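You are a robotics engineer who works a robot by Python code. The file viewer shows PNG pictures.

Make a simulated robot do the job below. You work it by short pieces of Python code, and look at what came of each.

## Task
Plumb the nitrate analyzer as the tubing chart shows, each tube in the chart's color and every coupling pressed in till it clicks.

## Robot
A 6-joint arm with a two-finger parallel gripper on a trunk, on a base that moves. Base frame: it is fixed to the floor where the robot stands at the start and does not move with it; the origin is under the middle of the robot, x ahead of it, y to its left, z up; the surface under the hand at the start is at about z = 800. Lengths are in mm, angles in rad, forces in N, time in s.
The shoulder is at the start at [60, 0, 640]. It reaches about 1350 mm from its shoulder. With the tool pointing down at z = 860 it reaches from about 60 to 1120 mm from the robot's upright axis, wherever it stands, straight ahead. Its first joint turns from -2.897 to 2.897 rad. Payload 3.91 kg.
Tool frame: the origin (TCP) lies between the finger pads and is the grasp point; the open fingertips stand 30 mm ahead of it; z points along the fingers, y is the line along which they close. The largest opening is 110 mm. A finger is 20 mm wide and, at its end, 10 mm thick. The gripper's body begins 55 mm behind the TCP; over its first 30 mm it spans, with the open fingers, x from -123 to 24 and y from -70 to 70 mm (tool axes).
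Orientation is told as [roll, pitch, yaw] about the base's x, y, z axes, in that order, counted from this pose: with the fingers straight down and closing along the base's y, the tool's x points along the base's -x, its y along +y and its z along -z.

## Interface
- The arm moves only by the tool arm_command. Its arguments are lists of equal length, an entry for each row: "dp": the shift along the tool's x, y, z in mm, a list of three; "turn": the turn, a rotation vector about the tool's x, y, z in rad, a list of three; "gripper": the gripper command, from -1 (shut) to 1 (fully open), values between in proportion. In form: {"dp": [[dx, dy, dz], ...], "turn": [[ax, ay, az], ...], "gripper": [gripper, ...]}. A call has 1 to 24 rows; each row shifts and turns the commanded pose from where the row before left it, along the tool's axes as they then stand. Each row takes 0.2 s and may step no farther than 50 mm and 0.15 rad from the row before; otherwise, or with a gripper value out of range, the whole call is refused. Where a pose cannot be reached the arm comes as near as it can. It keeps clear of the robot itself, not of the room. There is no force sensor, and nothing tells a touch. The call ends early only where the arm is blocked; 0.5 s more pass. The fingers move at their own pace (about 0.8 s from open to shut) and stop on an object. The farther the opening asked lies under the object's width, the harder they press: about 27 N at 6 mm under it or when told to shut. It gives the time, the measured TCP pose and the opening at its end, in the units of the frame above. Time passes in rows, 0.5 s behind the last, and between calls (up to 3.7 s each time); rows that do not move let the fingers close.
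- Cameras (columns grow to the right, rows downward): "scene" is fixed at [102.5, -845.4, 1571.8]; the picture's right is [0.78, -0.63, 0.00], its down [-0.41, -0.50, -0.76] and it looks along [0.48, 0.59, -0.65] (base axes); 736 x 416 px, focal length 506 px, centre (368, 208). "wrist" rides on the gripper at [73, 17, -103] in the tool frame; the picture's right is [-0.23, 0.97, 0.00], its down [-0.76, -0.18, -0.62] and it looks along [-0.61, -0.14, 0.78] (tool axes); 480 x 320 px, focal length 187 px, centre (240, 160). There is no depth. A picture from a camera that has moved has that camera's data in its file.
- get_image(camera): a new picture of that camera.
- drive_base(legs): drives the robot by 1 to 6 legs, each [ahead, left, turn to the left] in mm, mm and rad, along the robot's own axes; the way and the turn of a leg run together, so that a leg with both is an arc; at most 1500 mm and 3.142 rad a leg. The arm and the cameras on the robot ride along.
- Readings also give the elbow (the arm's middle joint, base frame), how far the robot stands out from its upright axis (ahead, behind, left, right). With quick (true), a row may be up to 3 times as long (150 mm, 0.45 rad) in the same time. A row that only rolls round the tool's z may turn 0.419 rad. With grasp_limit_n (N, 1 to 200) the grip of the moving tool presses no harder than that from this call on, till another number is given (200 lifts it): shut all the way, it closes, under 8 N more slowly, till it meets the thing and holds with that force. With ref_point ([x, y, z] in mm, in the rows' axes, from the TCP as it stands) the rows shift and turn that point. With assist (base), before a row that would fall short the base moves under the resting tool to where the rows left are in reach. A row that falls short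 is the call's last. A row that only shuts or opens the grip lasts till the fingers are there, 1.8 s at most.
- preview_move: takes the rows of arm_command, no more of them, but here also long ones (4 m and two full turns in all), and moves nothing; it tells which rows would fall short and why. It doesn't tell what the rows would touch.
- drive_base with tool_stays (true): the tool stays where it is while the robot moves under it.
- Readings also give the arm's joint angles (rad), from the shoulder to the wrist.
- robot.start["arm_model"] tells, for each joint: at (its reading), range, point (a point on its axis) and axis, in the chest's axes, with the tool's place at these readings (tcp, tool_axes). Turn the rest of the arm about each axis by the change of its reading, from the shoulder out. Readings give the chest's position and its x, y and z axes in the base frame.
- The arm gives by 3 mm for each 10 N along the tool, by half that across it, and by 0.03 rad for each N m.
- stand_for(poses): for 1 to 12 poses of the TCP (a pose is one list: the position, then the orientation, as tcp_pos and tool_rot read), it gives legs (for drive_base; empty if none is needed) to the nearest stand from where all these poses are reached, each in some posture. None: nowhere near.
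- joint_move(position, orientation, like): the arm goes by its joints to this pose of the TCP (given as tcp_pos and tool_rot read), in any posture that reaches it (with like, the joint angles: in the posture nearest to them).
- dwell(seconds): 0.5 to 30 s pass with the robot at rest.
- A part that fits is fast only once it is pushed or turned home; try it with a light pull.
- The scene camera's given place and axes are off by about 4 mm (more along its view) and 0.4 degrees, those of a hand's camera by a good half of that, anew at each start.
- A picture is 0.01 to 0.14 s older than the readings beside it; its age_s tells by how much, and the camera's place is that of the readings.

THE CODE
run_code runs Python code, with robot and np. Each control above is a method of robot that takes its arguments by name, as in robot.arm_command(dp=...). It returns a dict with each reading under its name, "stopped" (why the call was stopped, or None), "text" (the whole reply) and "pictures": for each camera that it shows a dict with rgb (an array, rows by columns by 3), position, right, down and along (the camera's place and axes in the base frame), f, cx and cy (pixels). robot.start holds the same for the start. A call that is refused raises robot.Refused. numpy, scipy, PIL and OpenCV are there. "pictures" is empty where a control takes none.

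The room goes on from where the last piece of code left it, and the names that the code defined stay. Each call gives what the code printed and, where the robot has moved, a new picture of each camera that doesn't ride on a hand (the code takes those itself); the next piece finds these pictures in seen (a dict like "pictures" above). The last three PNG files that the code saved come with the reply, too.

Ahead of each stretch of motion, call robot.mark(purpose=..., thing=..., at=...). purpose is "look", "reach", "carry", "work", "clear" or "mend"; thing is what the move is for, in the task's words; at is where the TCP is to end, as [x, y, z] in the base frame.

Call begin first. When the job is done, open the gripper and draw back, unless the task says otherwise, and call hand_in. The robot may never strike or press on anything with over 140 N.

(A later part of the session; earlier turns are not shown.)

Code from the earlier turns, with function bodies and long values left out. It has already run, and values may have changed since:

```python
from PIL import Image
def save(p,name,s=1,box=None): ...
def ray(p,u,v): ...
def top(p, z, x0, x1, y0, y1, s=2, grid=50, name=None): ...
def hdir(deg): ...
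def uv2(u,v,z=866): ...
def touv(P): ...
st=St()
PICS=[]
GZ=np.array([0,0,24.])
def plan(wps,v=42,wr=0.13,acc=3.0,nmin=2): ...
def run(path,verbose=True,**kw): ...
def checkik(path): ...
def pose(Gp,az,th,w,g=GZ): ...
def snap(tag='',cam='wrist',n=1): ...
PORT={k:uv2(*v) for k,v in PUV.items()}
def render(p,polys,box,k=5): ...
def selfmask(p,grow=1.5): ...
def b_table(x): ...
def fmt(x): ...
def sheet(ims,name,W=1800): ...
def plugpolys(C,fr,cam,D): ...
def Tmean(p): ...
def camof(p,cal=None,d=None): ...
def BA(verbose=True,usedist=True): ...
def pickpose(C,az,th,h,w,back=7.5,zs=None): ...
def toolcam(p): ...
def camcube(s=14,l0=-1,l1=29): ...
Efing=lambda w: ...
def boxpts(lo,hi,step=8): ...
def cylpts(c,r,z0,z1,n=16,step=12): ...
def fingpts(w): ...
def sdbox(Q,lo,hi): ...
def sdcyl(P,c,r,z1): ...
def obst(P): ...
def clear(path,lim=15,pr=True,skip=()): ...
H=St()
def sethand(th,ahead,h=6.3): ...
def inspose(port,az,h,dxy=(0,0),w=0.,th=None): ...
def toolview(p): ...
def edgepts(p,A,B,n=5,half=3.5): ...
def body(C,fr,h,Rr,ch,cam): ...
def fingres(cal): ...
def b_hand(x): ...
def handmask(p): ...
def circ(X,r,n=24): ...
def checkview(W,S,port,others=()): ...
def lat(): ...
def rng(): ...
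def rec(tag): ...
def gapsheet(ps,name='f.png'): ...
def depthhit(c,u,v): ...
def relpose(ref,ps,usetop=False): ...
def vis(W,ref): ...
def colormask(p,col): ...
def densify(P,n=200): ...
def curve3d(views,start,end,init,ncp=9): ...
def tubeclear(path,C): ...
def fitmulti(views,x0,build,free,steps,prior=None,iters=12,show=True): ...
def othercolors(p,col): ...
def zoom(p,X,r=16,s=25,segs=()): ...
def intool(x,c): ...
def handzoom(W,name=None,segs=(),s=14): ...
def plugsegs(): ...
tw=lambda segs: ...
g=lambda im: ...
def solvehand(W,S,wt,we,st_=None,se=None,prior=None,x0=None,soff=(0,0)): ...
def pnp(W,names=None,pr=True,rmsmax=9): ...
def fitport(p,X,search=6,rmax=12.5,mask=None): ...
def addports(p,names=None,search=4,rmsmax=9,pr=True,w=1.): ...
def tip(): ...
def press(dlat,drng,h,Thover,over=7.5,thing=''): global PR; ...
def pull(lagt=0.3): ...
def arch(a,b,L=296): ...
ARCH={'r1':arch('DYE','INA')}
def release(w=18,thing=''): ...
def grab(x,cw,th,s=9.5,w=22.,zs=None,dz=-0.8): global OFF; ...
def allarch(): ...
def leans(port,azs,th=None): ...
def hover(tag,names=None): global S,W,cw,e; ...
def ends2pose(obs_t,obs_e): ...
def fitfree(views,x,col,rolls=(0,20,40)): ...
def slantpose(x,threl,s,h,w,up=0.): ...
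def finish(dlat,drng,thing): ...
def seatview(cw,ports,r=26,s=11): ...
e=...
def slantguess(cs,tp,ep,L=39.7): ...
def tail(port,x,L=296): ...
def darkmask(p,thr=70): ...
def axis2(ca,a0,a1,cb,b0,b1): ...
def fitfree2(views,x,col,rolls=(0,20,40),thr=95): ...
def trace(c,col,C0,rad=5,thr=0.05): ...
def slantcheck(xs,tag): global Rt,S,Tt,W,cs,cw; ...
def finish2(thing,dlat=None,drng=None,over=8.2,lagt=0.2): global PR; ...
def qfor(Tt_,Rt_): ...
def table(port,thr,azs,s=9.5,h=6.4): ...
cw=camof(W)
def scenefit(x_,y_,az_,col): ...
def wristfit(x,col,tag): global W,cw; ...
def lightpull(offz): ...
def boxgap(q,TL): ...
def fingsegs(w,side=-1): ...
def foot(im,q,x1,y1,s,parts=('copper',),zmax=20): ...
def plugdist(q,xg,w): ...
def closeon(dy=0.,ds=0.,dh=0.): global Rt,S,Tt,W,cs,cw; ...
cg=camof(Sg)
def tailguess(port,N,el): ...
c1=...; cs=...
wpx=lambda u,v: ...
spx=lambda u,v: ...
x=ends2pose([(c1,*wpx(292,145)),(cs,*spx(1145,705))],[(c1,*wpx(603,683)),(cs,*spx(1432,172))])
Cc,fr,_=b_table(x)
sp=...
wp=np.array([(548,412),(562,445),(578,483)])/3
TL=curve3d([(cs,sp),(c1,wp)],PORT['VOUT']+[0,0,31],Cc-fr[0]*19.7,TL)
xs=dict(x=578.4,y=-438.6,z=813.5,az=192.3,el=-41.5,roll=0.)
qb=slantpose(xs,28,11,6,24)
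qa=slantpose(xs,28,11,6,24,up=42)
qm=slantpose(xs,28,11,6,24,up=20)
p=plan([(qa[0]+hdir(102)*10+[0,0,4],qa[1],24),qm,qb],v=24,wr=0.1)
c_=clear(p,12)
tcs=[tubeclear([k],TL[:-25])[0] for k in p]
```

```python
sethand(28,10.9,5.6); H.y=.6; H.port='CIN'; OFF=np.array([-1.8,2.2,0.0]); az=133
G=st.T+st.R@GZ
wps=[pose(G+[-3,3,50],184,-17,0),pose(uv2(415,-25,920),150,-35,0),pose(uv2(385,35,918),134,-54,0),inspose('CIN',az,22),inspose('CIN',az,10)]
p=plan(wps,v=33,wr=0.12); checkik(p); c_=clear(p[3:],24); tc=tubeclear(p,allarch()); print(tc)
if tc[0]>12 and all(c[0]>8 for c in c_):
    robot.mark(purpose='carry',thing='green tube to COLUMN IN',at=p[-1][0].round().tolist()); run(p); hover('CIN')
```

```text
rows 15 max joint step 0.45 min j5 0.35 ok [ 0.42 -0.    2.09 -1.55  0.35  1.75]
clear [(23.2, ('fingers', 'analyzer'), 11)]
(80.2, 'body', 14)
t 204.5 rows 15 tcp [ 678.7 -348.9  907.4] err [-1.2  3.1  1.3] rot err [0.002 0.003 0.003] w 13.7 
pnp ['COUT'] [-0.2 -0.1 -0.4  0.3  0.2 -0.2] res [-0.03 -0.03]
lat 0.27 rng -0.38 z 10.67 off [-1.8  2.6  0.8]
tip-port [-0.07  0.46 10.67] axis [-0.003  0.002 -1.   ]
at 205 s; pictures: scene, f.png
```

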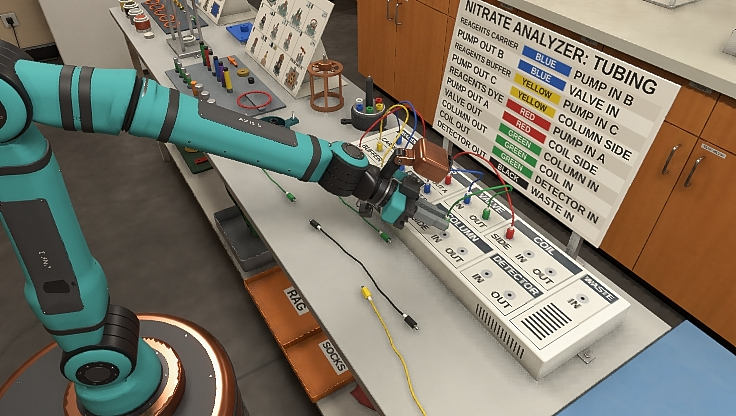

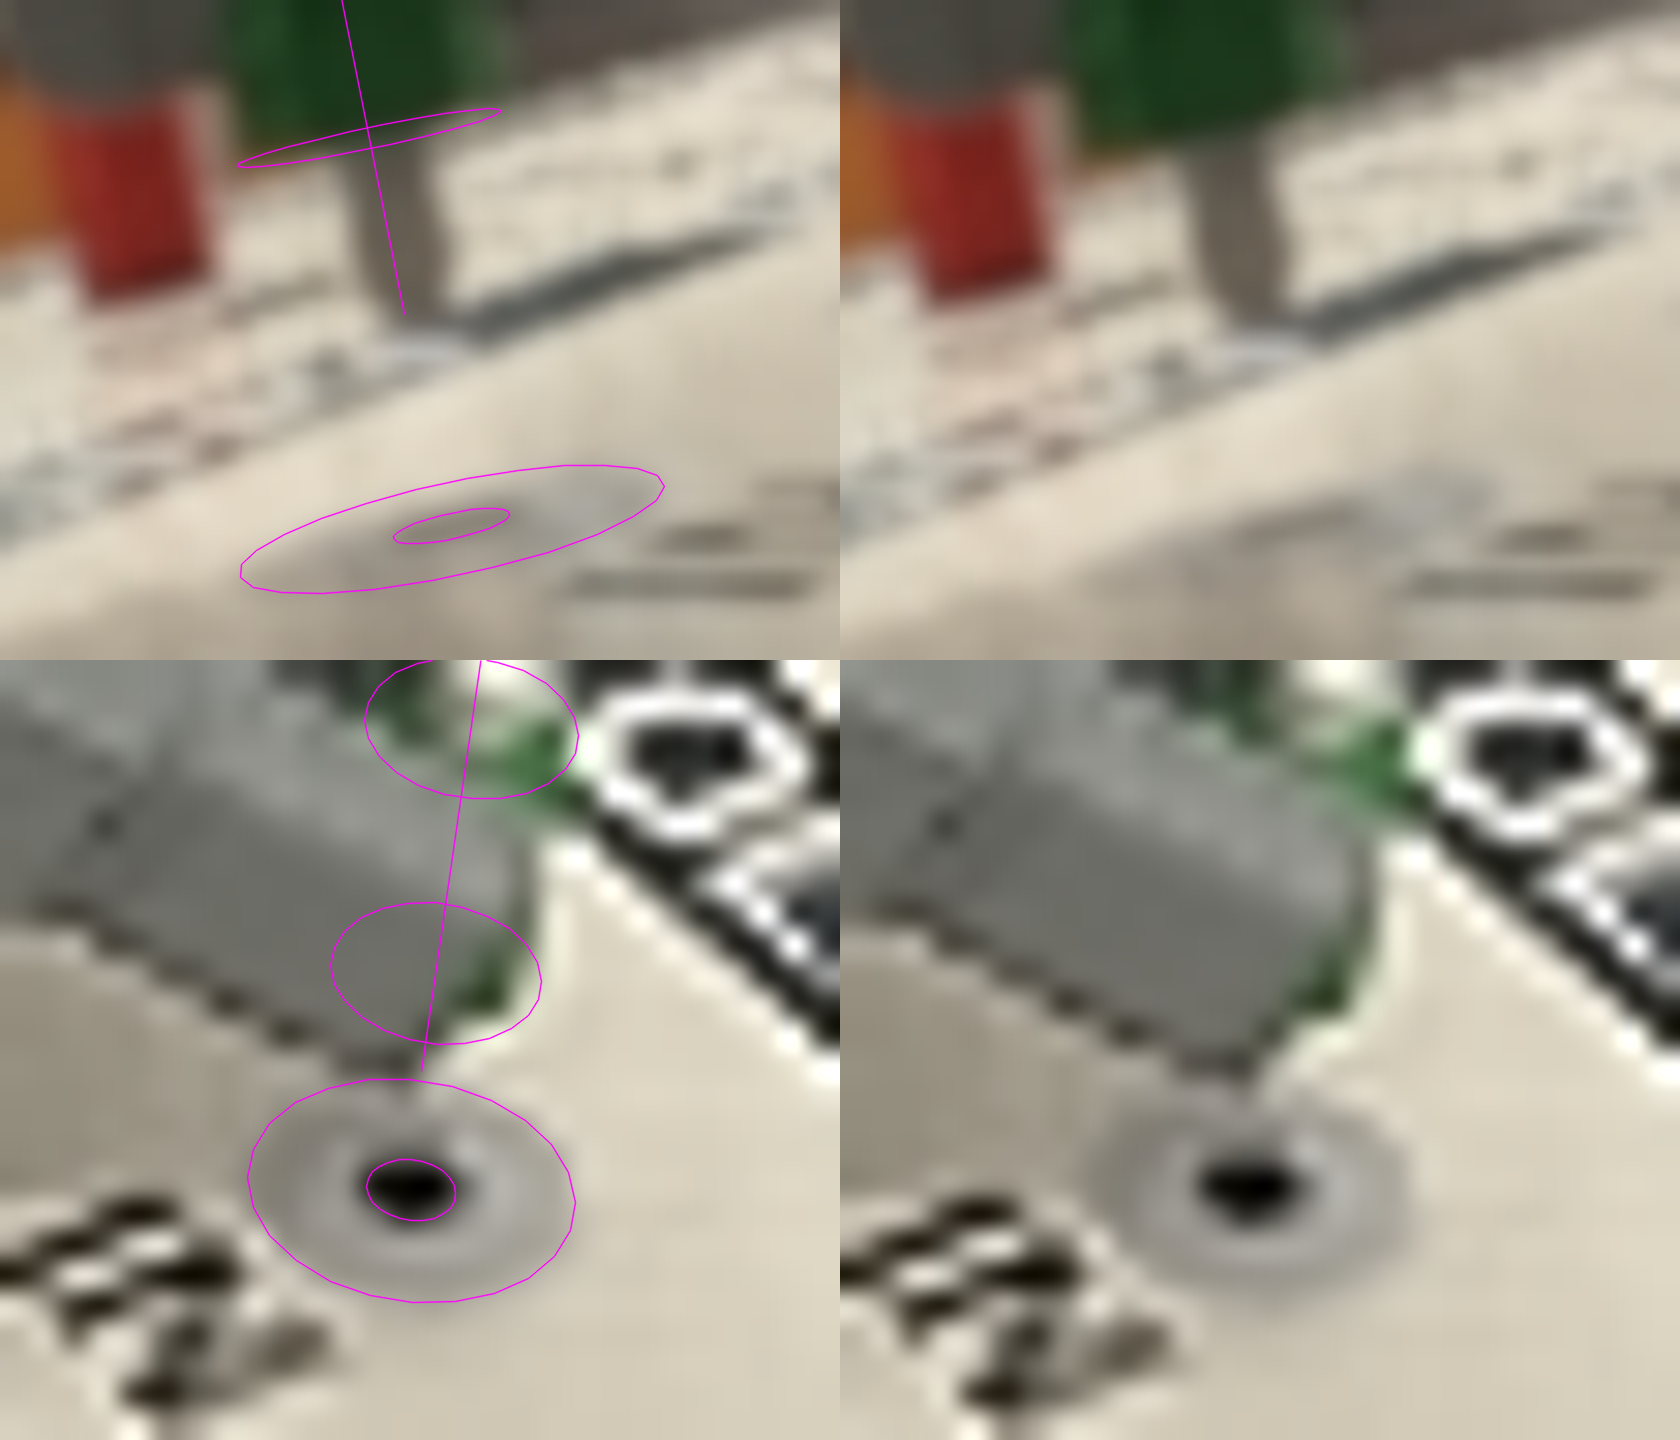

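```python
sethand(26,11.1,5.5); H.y=.6
finish2('green coupling in COLUMN IN',lagt=0.3)
```

```text
e lat 0.27 rng -1.37 h 10.68 -> -0.27 1.62 az 133.0
press cmd z 878.2 lag 7.06 lat 0.30 rng -2.72 pitch -0.0150 tip [ 0.82 -0.97 -9.56] w 13.7
pull cmd z 885.8 lag 0.16 lat -0.03 rng -2.60 pitch -0.0030 tip [ 0.41 -0.95 -9.22] w 13.7
at 207 s; pictures: scene, f.png
```

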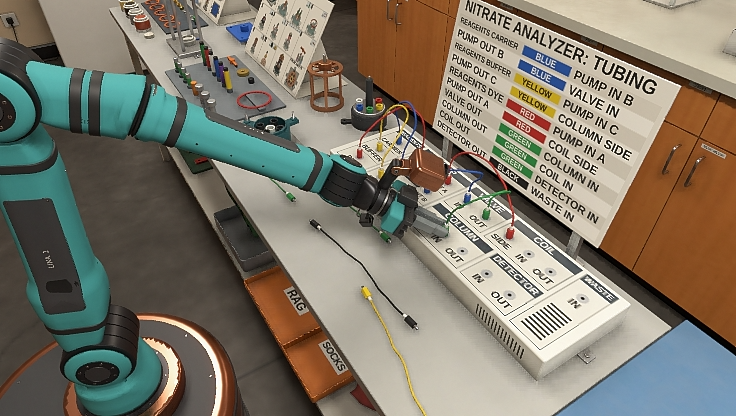

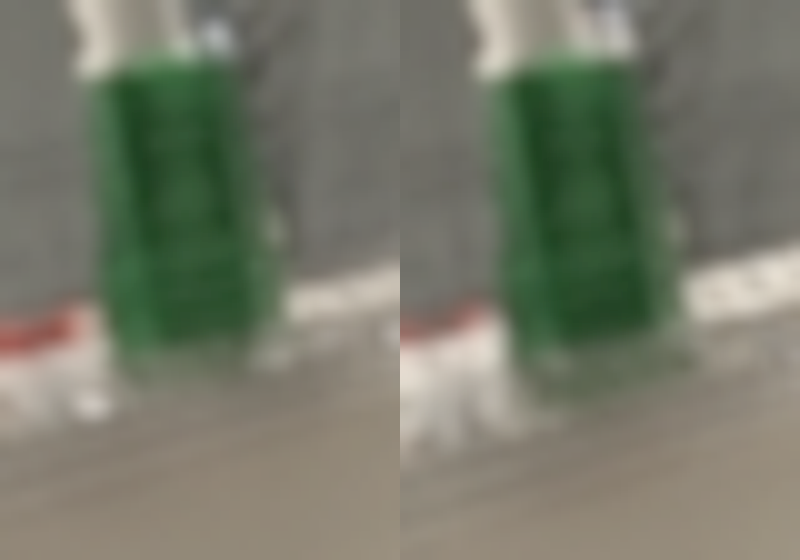

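```python
ARCH['g1']=arch('CIN','VOUT')
x=fitmulti([(cg,.4,3,np.zeros((416,736),bool),1)],dict(x=549,y=-12,z=806.2,az=269),b_table,['x','y','az'],[.3,.3,1.5]); print(fmt(x))
C=np.array([x['x'],x['y']]); az=x['az']; OFF=np.array([-1.8,1.2,1.0])
for da in (0,4,8): print(da,clear([pickpose(C,az+da,31.5,0,22,12)],25,pr=False))
back=(st.T+[0,0,-.7]-st.R[:,2]*35,st.R,20)
wps=[back,pose(uv2(305,-40,915),138,-42,24),pose(uv2(190,-135,915),195,-2,24),pickpose(C,az-14,25,62,24,6),pickpose(C,az,31.5,30,24,12)]
p=plan(wps,v=44,wr=0.135); checkik(p); c_=clear(p[2:],25); tc=[tubeclear([k],allarch())[0] for k in p]; print(tc)
im=top(cg,804,450,720,-60,400,s=3.4,grid=50); foot(im,pickpose(C,az,31.5,0,22,12),720,400,3.4,zmax=70); Image.fromarray(im).save('s.png')
```

```text
{'x': 547.94, 'y': -12.72, 'z': 806.2, 'az': 270.48, 'rms': [17.72], 'sd': [0.19, 0.31, 0.68]}
0 [(-4.5, ('copper', 'gearbox'), 0), (0.0, ('fingers', 'table'), 0), (6.9, ('copper', 'table'), 0)]
4 [(0.0, ('fingers', 'table'), 0), (6.9, ('copper', 'table'), 0), (7.7, ('copper', 'gearbox'), 0)]
8 [(0.0, ('fingers', 'table'), 0), (6.9, ('copper', 'table'), 0), (19.5, ('copper', 'gearbox'), 0)]
rows 27 max joint step 0.48 min j5 0.37 ok [-0.23 -0.1   2.12 -0.56  1.29 -1.15]
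clear [(-4.5, ('copper', 'gearbox'), 23)]
[9.7, 28.7, 61.3, 83.2, 102.8, 114.3, 120.7, 126.0, 128.8, 117.5, 105.4, 96.4, 91.9, 84.0, 79.6, 72.3, 83.9, 80.8, 90.4, 110.5, 121.4, 123.2, 129.8, 133.5, 135.9, 138.8, 140.4]
at 207 s; pictures: s.png
```

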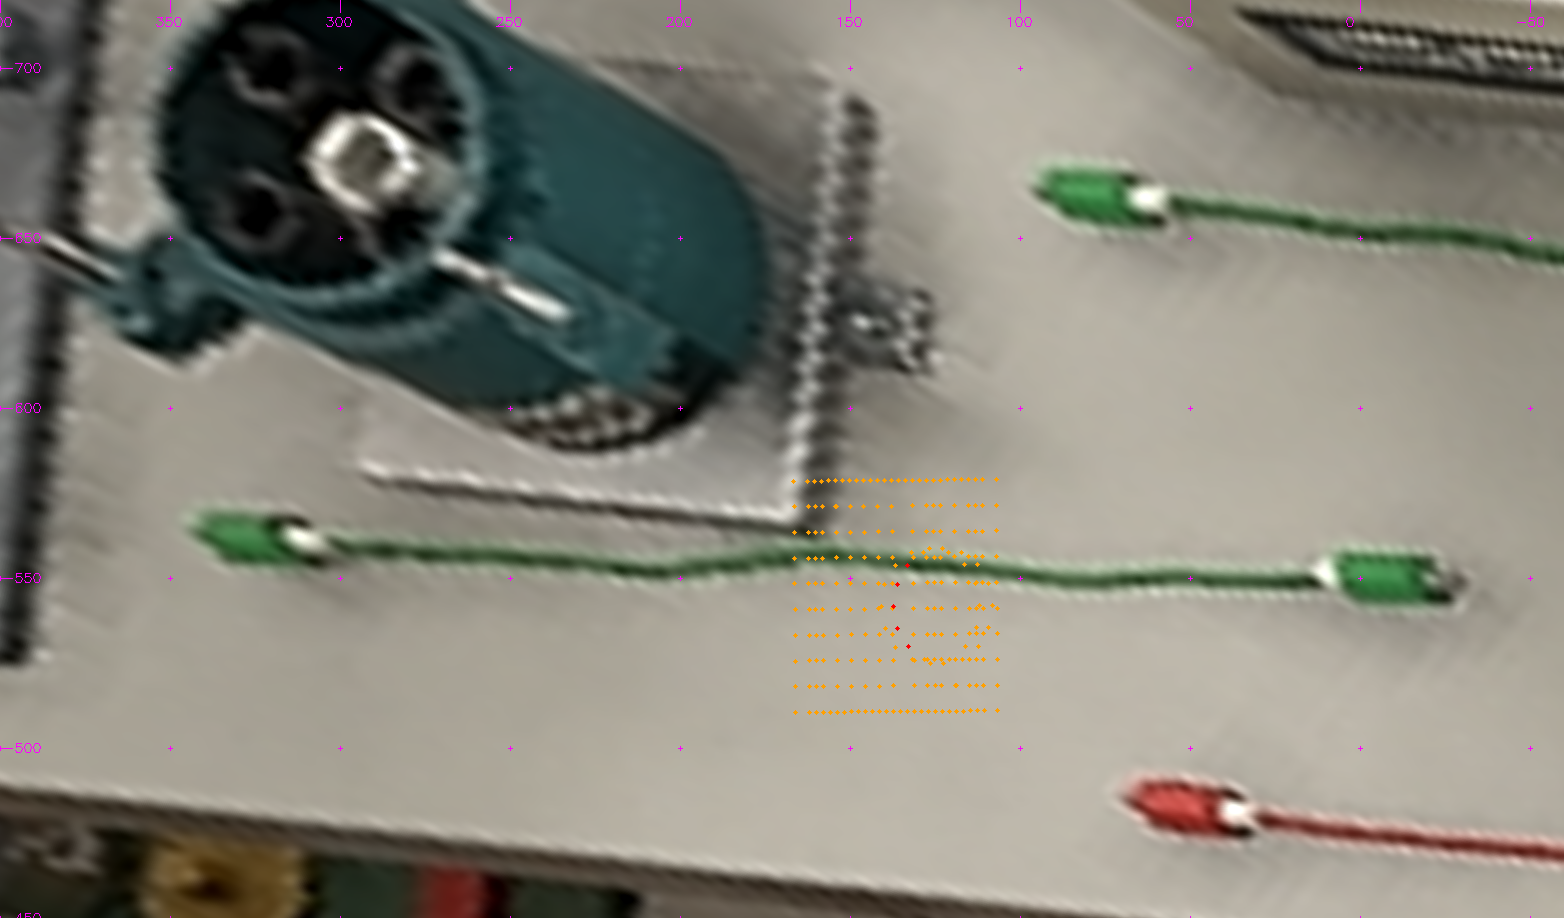

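```python
azg=az+7
wps=[back,pose(uv2(312,-42,915),140,-42,25),pose(uv2(215,-135,920),200,-4,25),pickpose(C+[-12,-48],azg-12,21,78,25,6),pickpose(C,azg,31.5,30,25,12)]
p=plan(wps,v=44,wr=0.135); checkik(p); c_=clear(p[2:],30); tc=[tubeclear([k],allarch())[0] for k in p]; print(min(tc[3:]))
if min(tc[3:])>10 and all(c[0]>10 for c in c_):
    H.port='CIN'; back=release(20,'green coupling in COLUMN IN'); p=plan([back]+wps[1:],v=44,wr=0.135)
    robot.mark(purpose='reach',thing='second green tube, first coupling',at=pickpose(C,azg,31.5,-0.8,22,12)[0].round().tolist()); run(p); x=wristfit(x,'green','G3r')
```

```text
rows 27 max joint step 0.52 min j5 0.36 ok [-0.23 -0.12  2.15 -0.58  1.24 -1.24]
clear [(16.1, ('copper', 'gearbox'), 23)]
82.5
w 19.5
t 212.1 rows 14 tcp [ 526.6 -188.8  946. ] err [-1.7  2.2  2.1] rot err [0.004 0.004 0.001] w 24.4 
t 215.9 rows 13 tcp [545.8   6.6 858.2] err [-1.5  1.5 -1.6] rot err [-0.001  0.002 -0.001] w 24.4 
wrist {'x': 549.08, 'y': -12.27, 'z': 806.2, 'az': 267.73, 'rms': [10.76], 'sd': [0.07, 0.07, 0.36]}
at 216 s; pictures: scene, f.png
```

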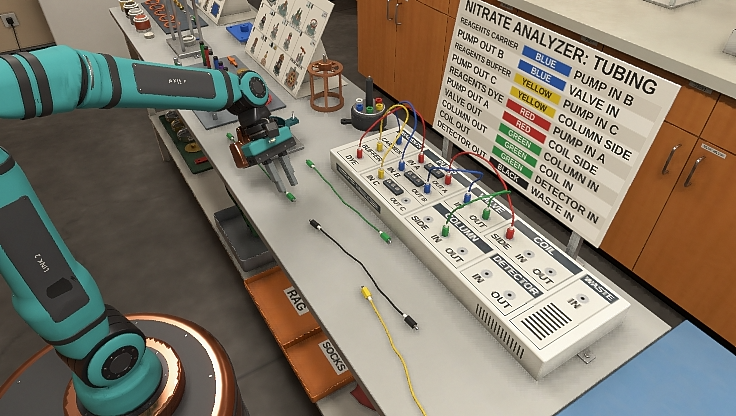

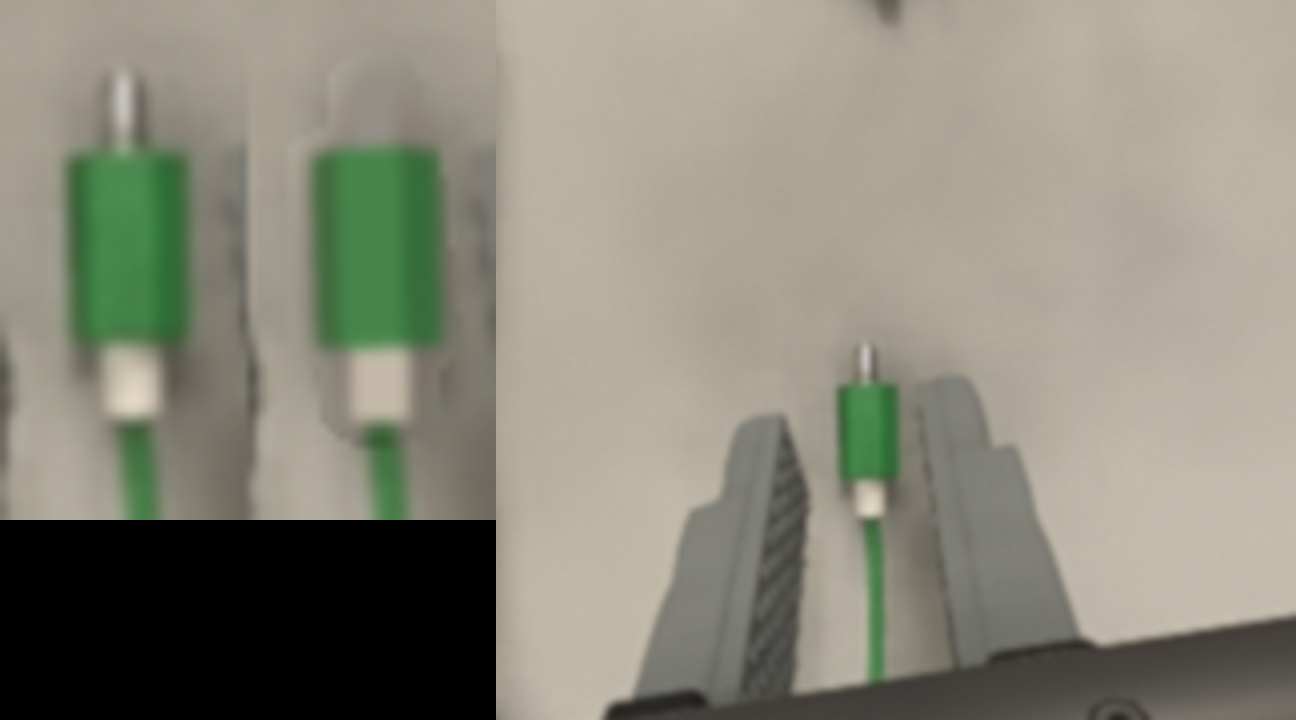

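```python
x['az']=275.5
W=grab(x,cw,31.5,s=11.5,w=24.,dz=0.9)
```

```text
clear [(7.8, ('copper', 'table'), 0), (9.6, ('copper', 'gearbox'), 0)]
P1 [548.882  -0.654 800.305] lag [-0.4  1.4  0.9]
width 13.6 P1 [548.839  -1.349 800.05 ]
at 218 s; pictures: scene, f.png
```

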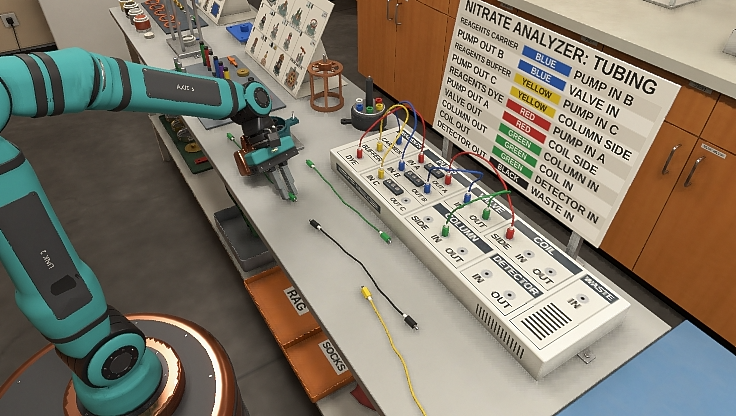

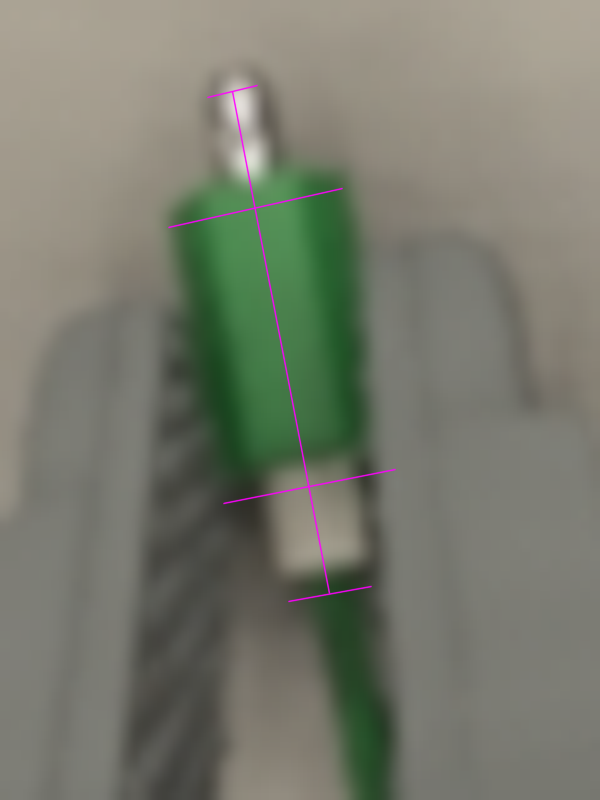

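```python
sethand(31.5,13.3,6.3); H.y=.9; H.port='KIN'; OFF=np.array([-2.2,1.2,0.2]); az=212
def trail(p,F):
    F=np.array(F,float)
    for k in range(len(p)-1):
        for s_ in np.linspace(0,1,6)[1:]:
            c_=[(q[0]+q[1]@H.c,(q[1]@H.a)[2]) for q in p[k:k+2]]; P_=c_[0][0]*(1-s_)+c_[1][0]*s_; v_=-(c_[0][1]*(1-s_)+c_[1][1]*s_)
            L=345-88*max(v_,0)**1.3-0.35*max(P_[2]-885,0); d=F-P_[:2]; n=np.linalg.norm(d)
            if n>L: F=P_[:2]+d/n*L
    d=F-P_[:2]; return touv(np.r_[F,800]).round(),round(np.degrees(np.arctan2(d[1],d[0]))%360)
G=st.T+st.R@GZ
for cu,cv in [(440,-165),(490,-175),(530,-170)]:
    wps=[pose(G+[-8,-22,48],274,24,0),pose(uv2(260,-178,885),260,2,0),pose(uv2(cu,cv,905),238,-28,0),pose(uv2(cu*.45+510*.55+10,-10,928),220,-48,0),pose(uv2(512,115,922),213,-56,0),inspose('KIN',az,21),inspose('KIN',az,10)]
    p=plan(wps,v=42); print(cu,cv,len(p),trail(p,(561,345)))
checkik(p); clear(p[2:],24); print(tubeclear(p,allarch()))
```

```text
440 -165 23 (array([369., -48.]), 139)
490 -175 24 (array([383., -57.]), 143)
530 -170 25 (array([394., -62.]), 145)
rows 25 max joint step 0.12 min j5 1.21 ok [ 0.84  0.45  1.45  1.08  1.25 -1.77]
clear []
(39.8, 'fingers', 24)
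at 218 s; pictures: none, as the robot has not moved
```

```python
cu,cv=490,-175
wps=[pose(G+[-8,-22,48],274,24,0),pose(uv2(260,-178,885),260,2,0),pose(uv2(cu,cv,905),238,-28,0),pose(uv2(cu*.45+510*.55+10,-10,928),220,-48,0),pose(uv2(512,115,922),213,-56,0),inspose('KIN',az,21),inspose('KIN',az,10)]
p=plan(wps,v=42); p=p if len(p)<=24 else plan(wps,v=44); checkik(p); c_=clear(p,24,skip=[('fingers','table'),('copper','table')])
if all(c[0]>8 for c in c_):
    robot.mark(purpose='carry',thing='green tube to COIL IN',at=p[-1][0].round().tolist()); run(p); hover('KIN')
```

```text
rows 24 max joint step 0.12 min j5 1.21 ok [ 0.84  0.45  1.45  1.08  1.25 -1.77]
clear [(11.2, ('copper', 'gearbox'), 0)]
t 223.9 rows 24 tcp [ 768.6 -522.9  909.3] err [ 1.6  1.5 -0.9] rot err [0.003 0.004 0.005] w 13.6 
pnp ['KIN', 'KOUT'] [-0.6 -0.7 -0.3 -0.1  0.3  0.1] res [ 0.1 -0.  -0.1 -0. ]
lat -1.59 rng 2.66 z 8.82 off [ 1.1  1.1 -0.9]
tip-port [3.1  0.06 8.82] axis [-0.004  0.002 -1.   ]
at 224 s; pictures: scene, f.png
```

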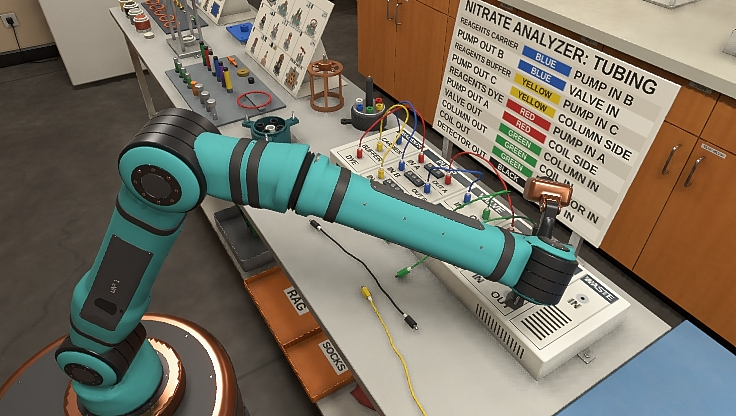

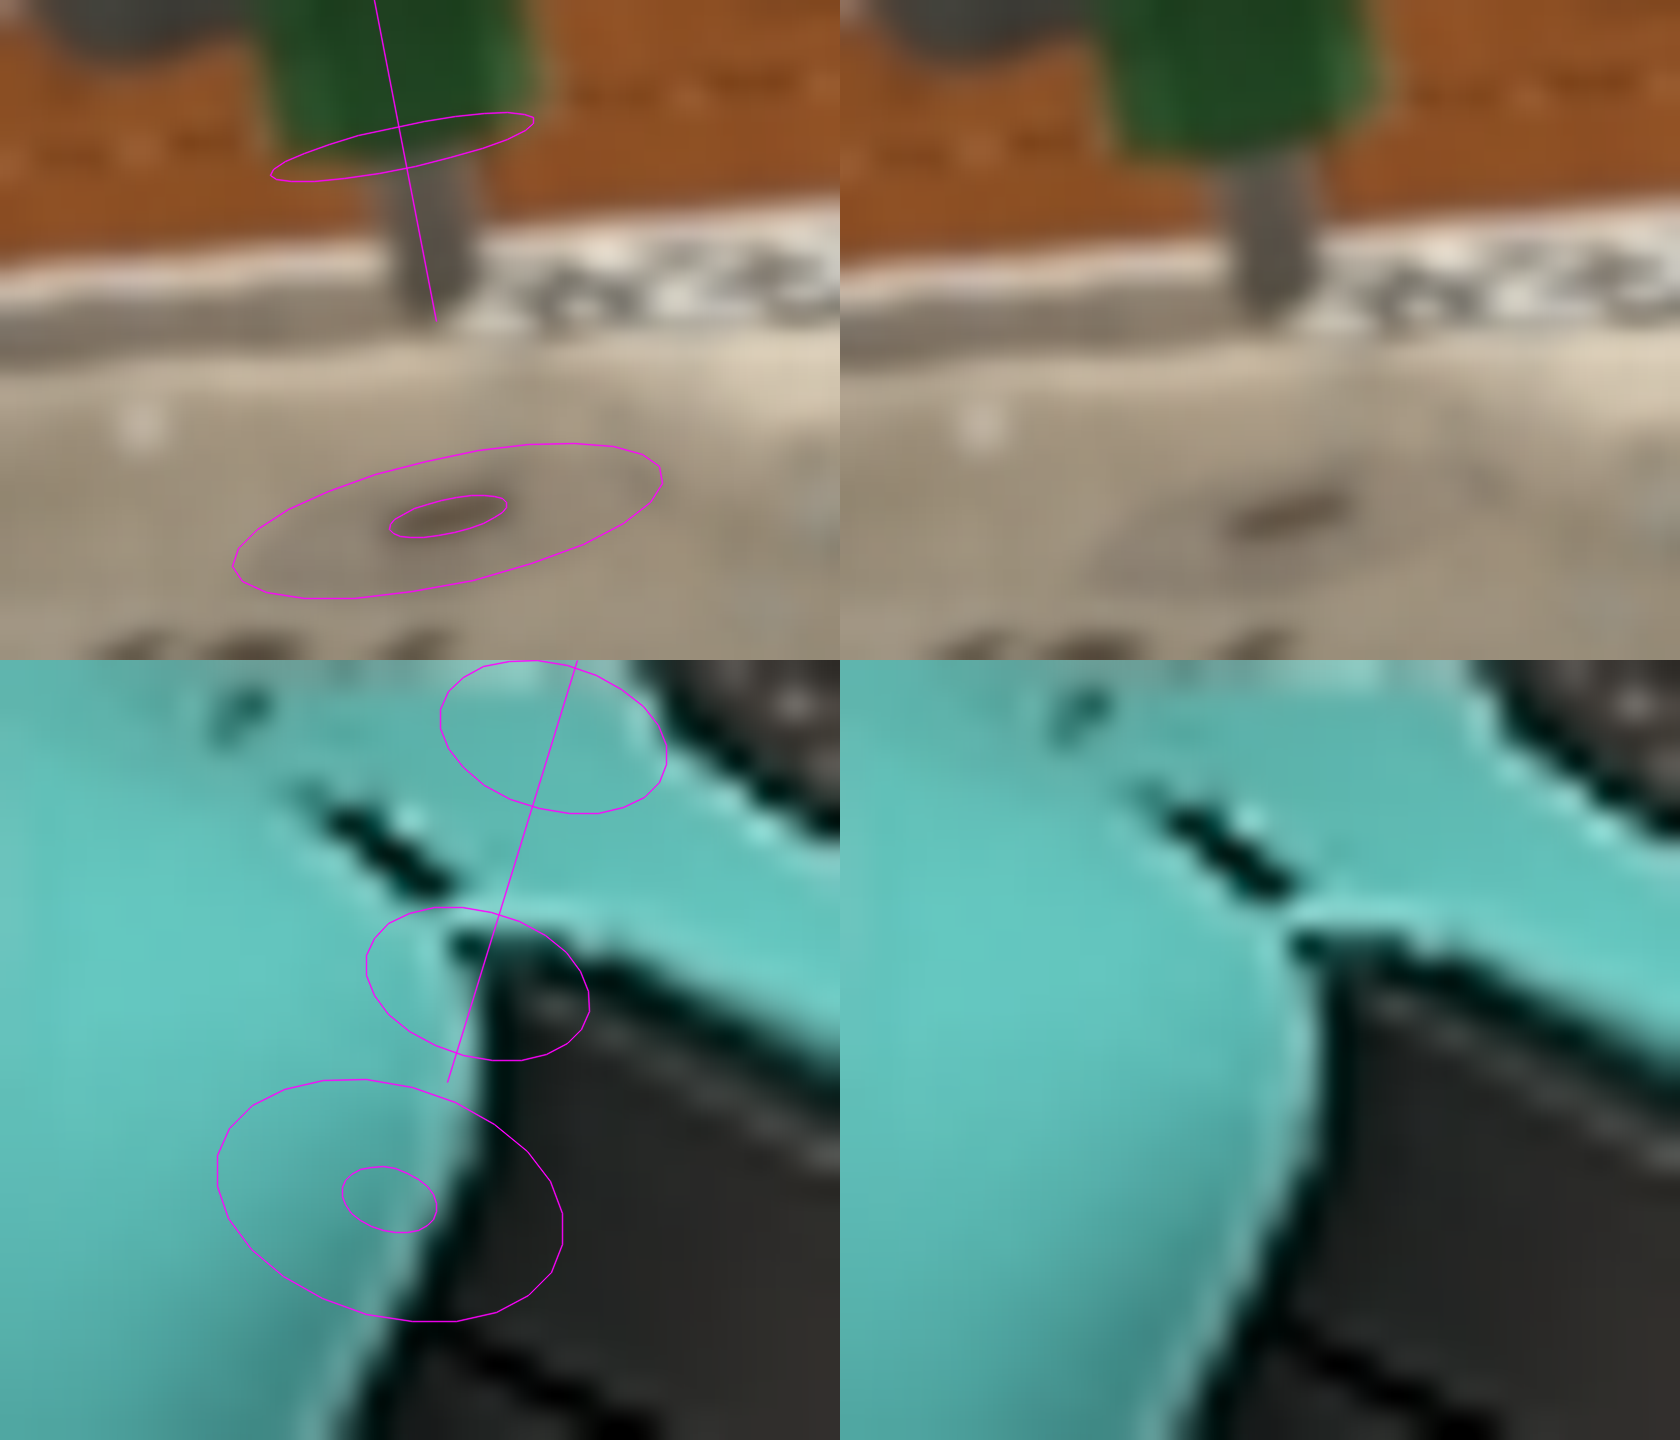

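```python
def refine(dlat,drng,h=4.0,tag='refine'):
    T1=st.T+dlat*lat()+drng*rng(); dz=e[2]-h
    run([(T1-[0,0,dz*.5],st.R,0.),(T1-[0,0,dz],st.R,0.)],verbose=False); hover(tag)
refine(1.3,-2.2,4.0,'KIN2')
```

```text
pnp ['KIN', 'KOUT'] [-1.  -0.8 -0.7 -0.6  0.7  0.4] res [ 0.18 -0.09 -0.17  0.05]
lat 0.47 rng -0.75 z 4.75 off [-0.3  1.1 -0.2]
tip-port [-0.89 -0.    4.75] axis [-0.005  0.002 -1.   ]
at 225 s; pictures: scene, f.png
```

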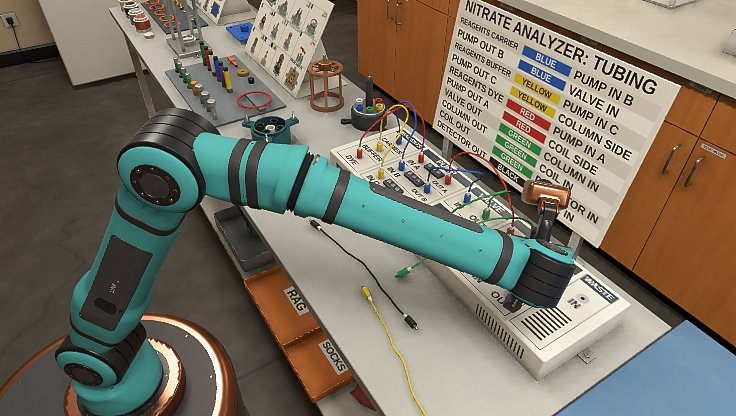

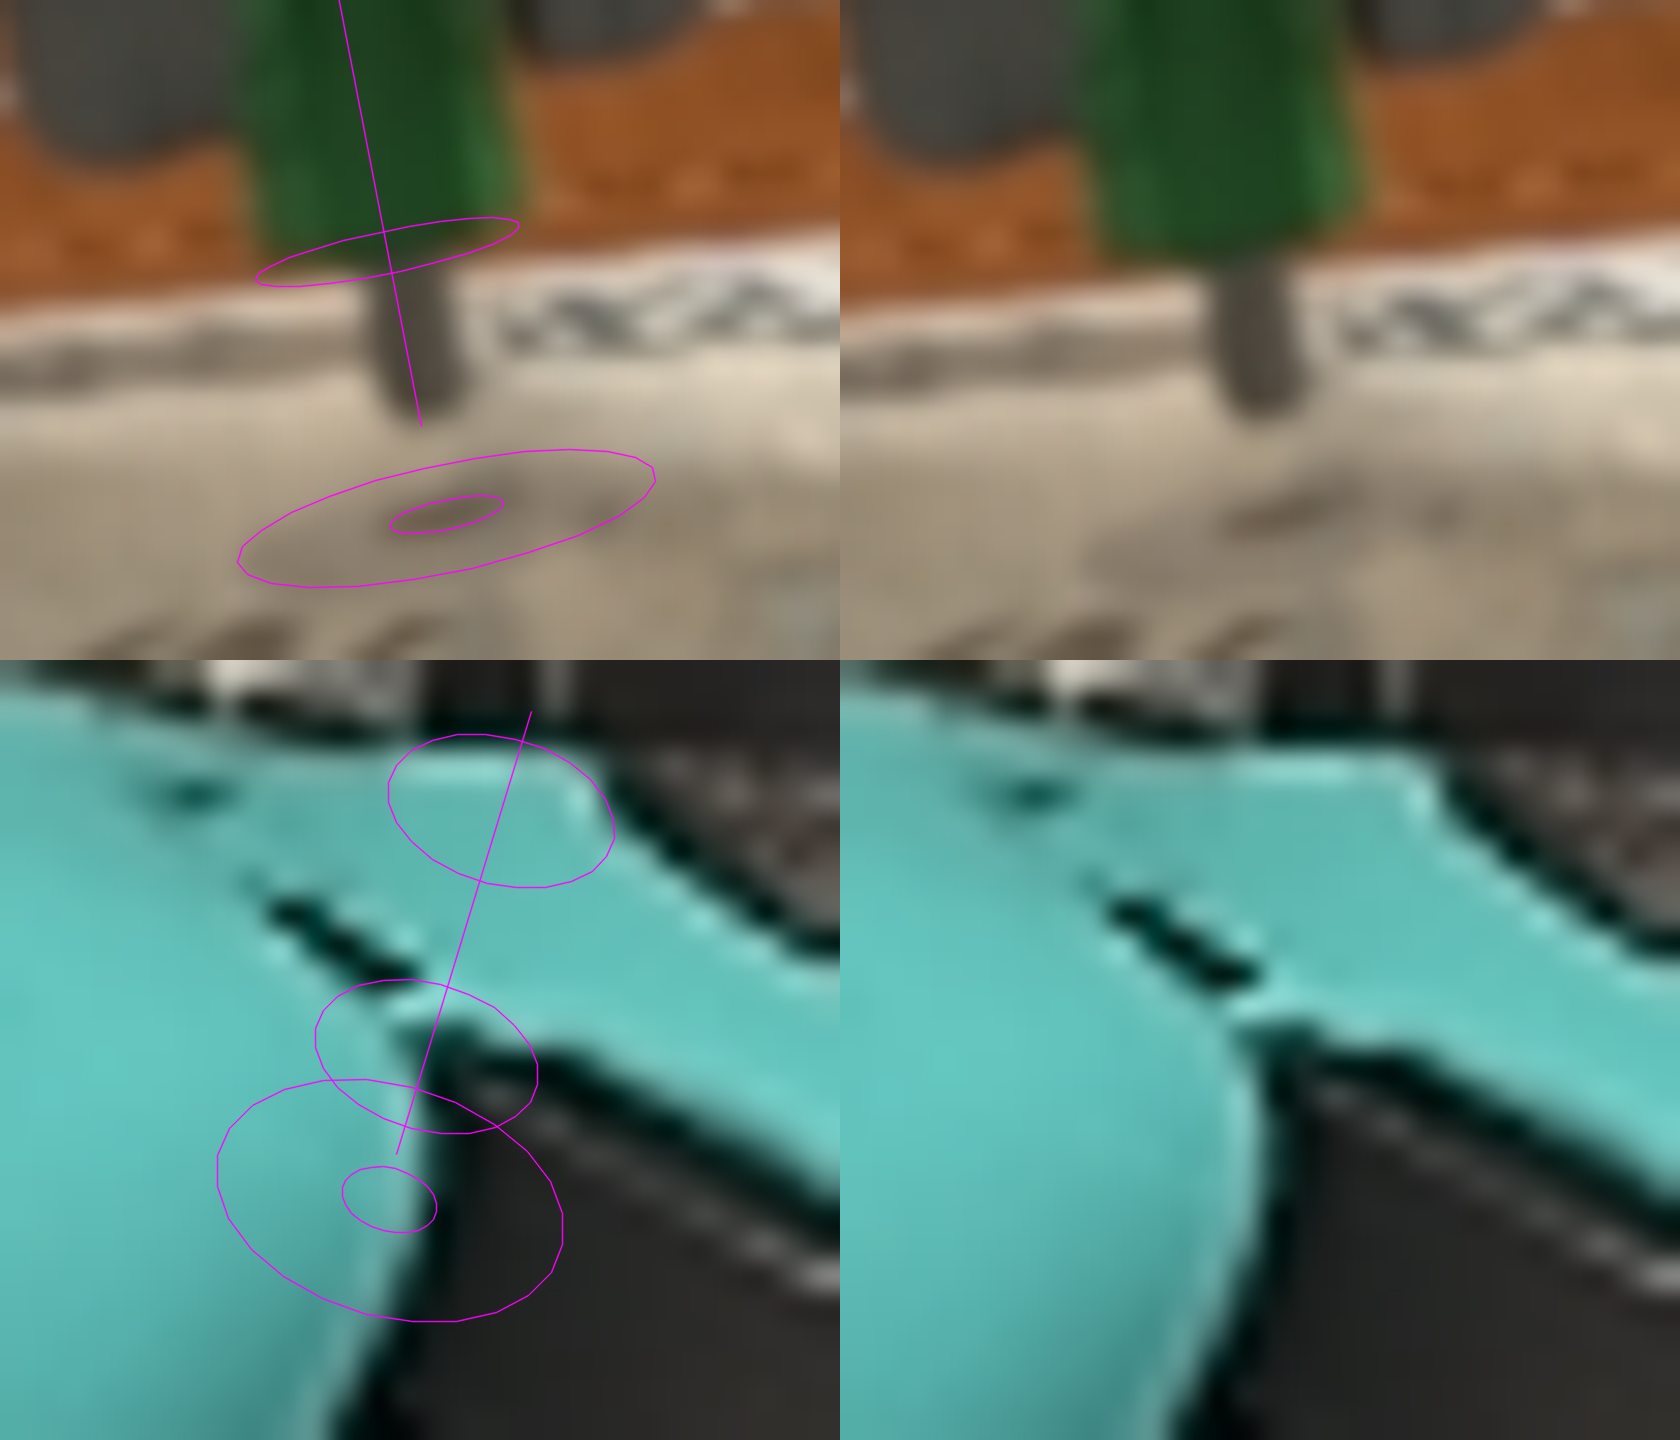

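```python
finish2('green coupling in COIL IN',dlat=-0.5,drng=0.8,lagt=0.6)
S=snap('G3l','scene',n=6); cs=camof(S); save(S,'s.png',11,(380,175,540,300))
```

```text
e lat 0.47 rng -0.75 h 4.75 -> -0.50 0.80 az -148.0
press cmd z 883.4 lag 6.85 lat 2.12 rng 0.35 pitch -0.0160 tip [ 0.33  1.01 -9.79] w 13.6
pull cmd z 890.6 lag 0.11 lat 1.92 rng 0.99 pitch -0.0090 tip [ 0.65  1.2  -9.55] w 13.6
at 227 s; pictures: scene, f.png, s.png
```

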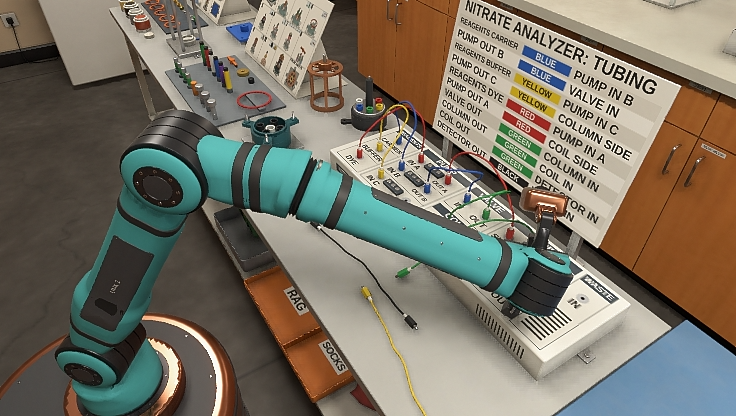

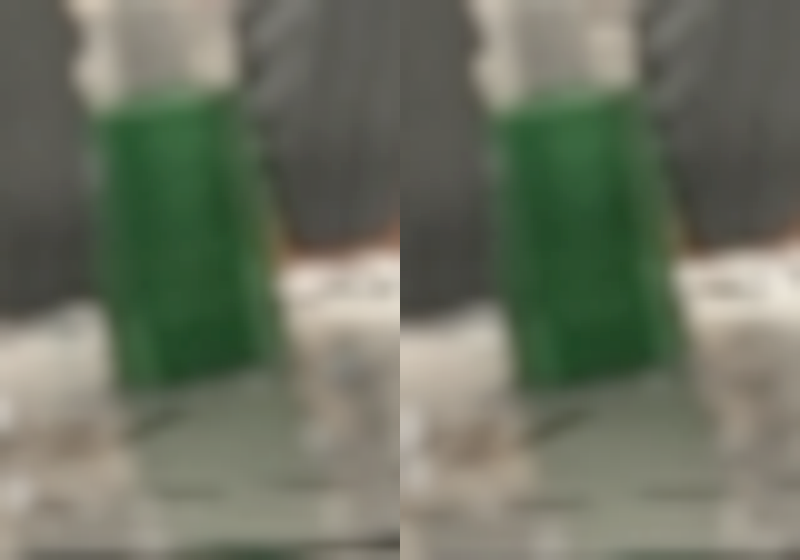

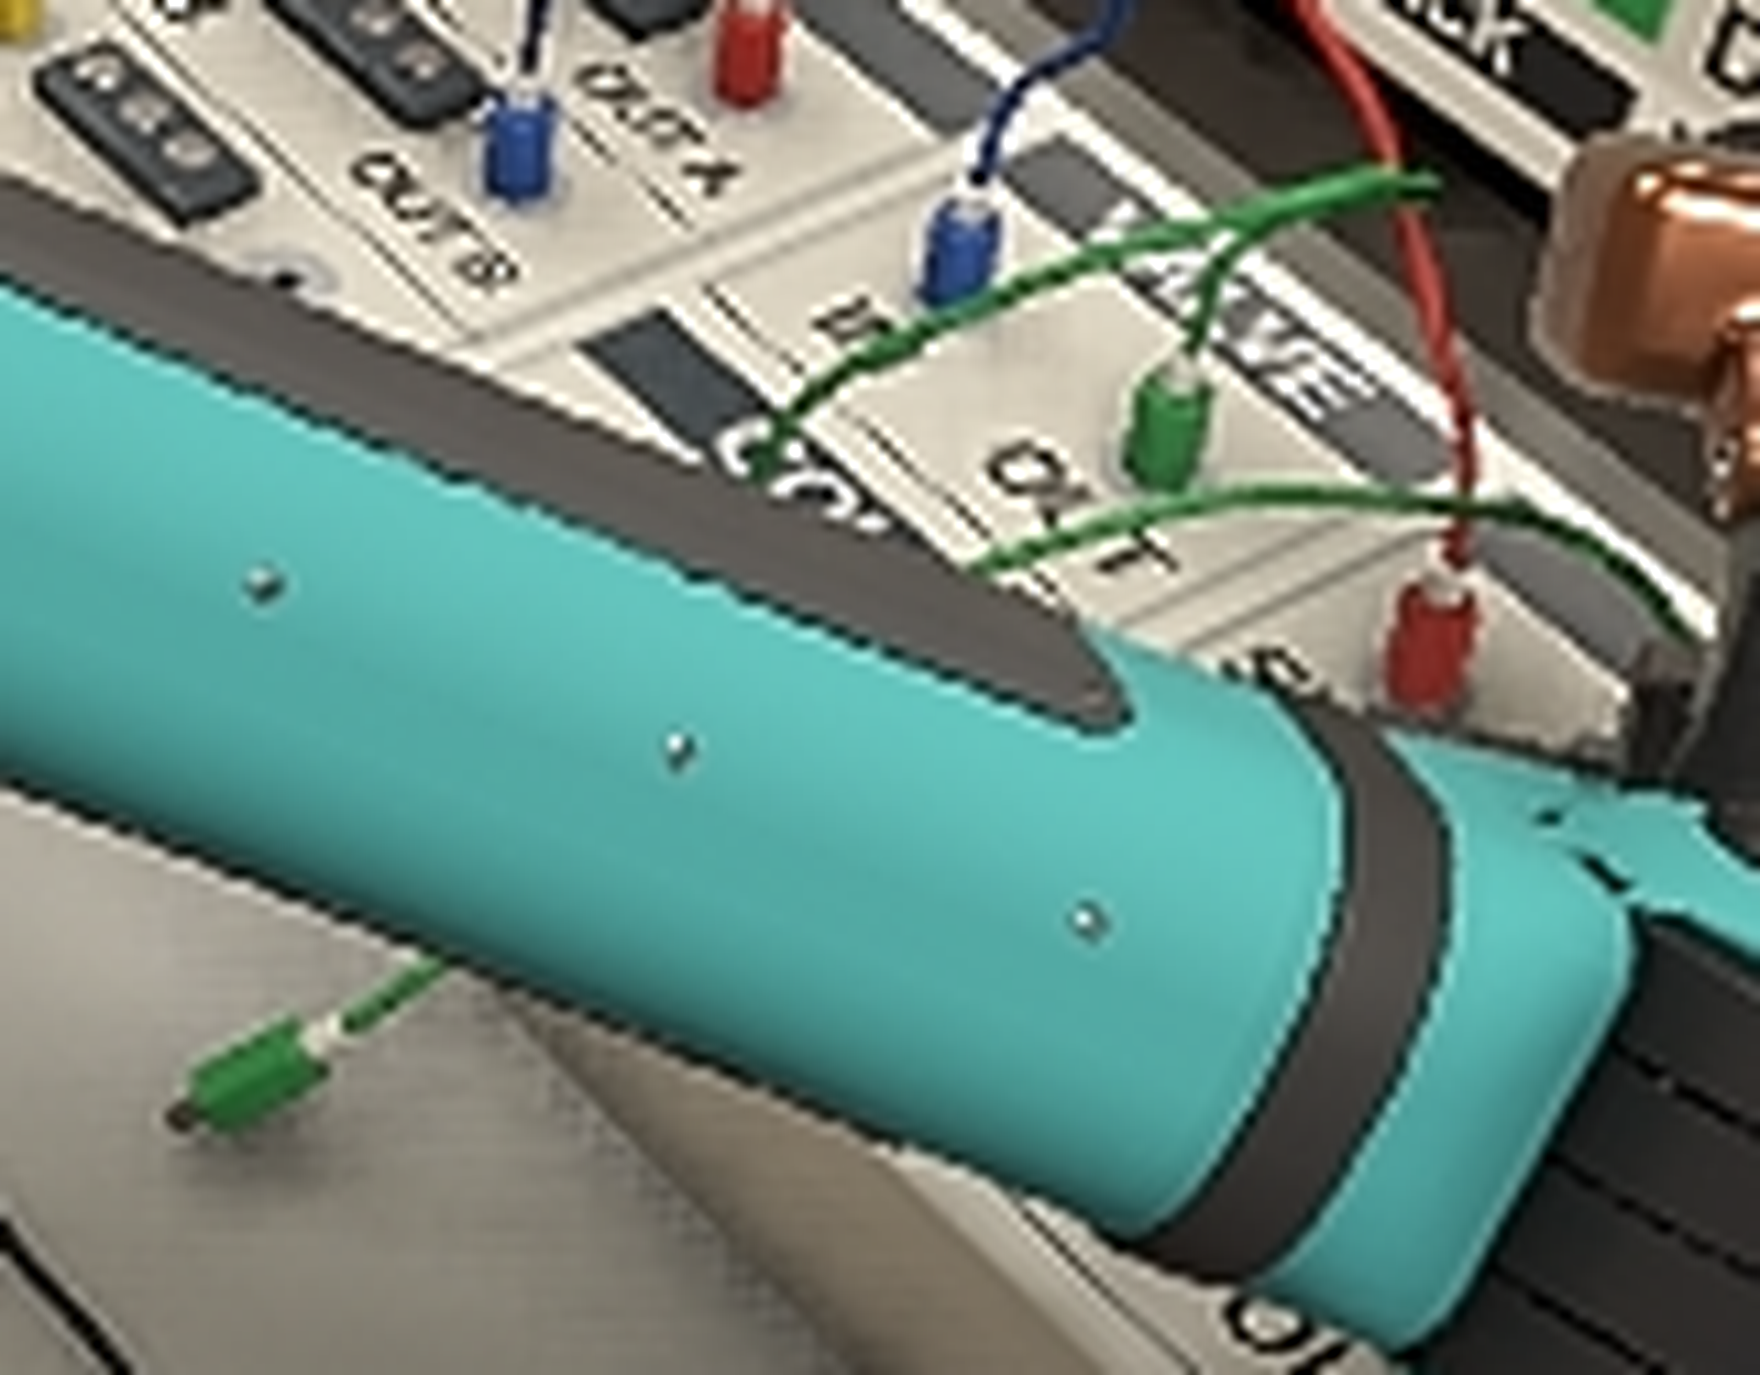

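```python
W=snap('KIN seated',n=4); cw=camof(W); save(W,'w.png',3)
for v_ in (80,105,130):
    d=ray(cs,380+1425/11,175+182/11); o=cs['position']; f_=lambda t:touv(o+d*t)[1]-v_; t=(0-f_(0))/(f_(1)-f_(0)); P_=o+d*t; print(touv(P_).round(),P_[2].round())
x0=slantguess(cs,(380+168/11,175+1120/11),(380+340/11,175+1025/11)); print(fmt(x0),touv(np.array([x0['x'],x0['y'],0])))
Sx=[p_ for p_ in PICS if p_['tag']=='CIN' and p_['cam']=='scene'][-1]; save(Sx,'s.png',10,(400,130,540,260))
```

```text
[490.  80.] 1035.0
[470. 105.] 1011.0
[451. 130.] 988.0
{'x': 589.84, 'y': -363.09, 'z': 815.57, 'az': 140.0, 'el': -41.19, 'roll': 0.0} [387.265 -54.105]
at 227 s; pictures: w.png, s.png
```

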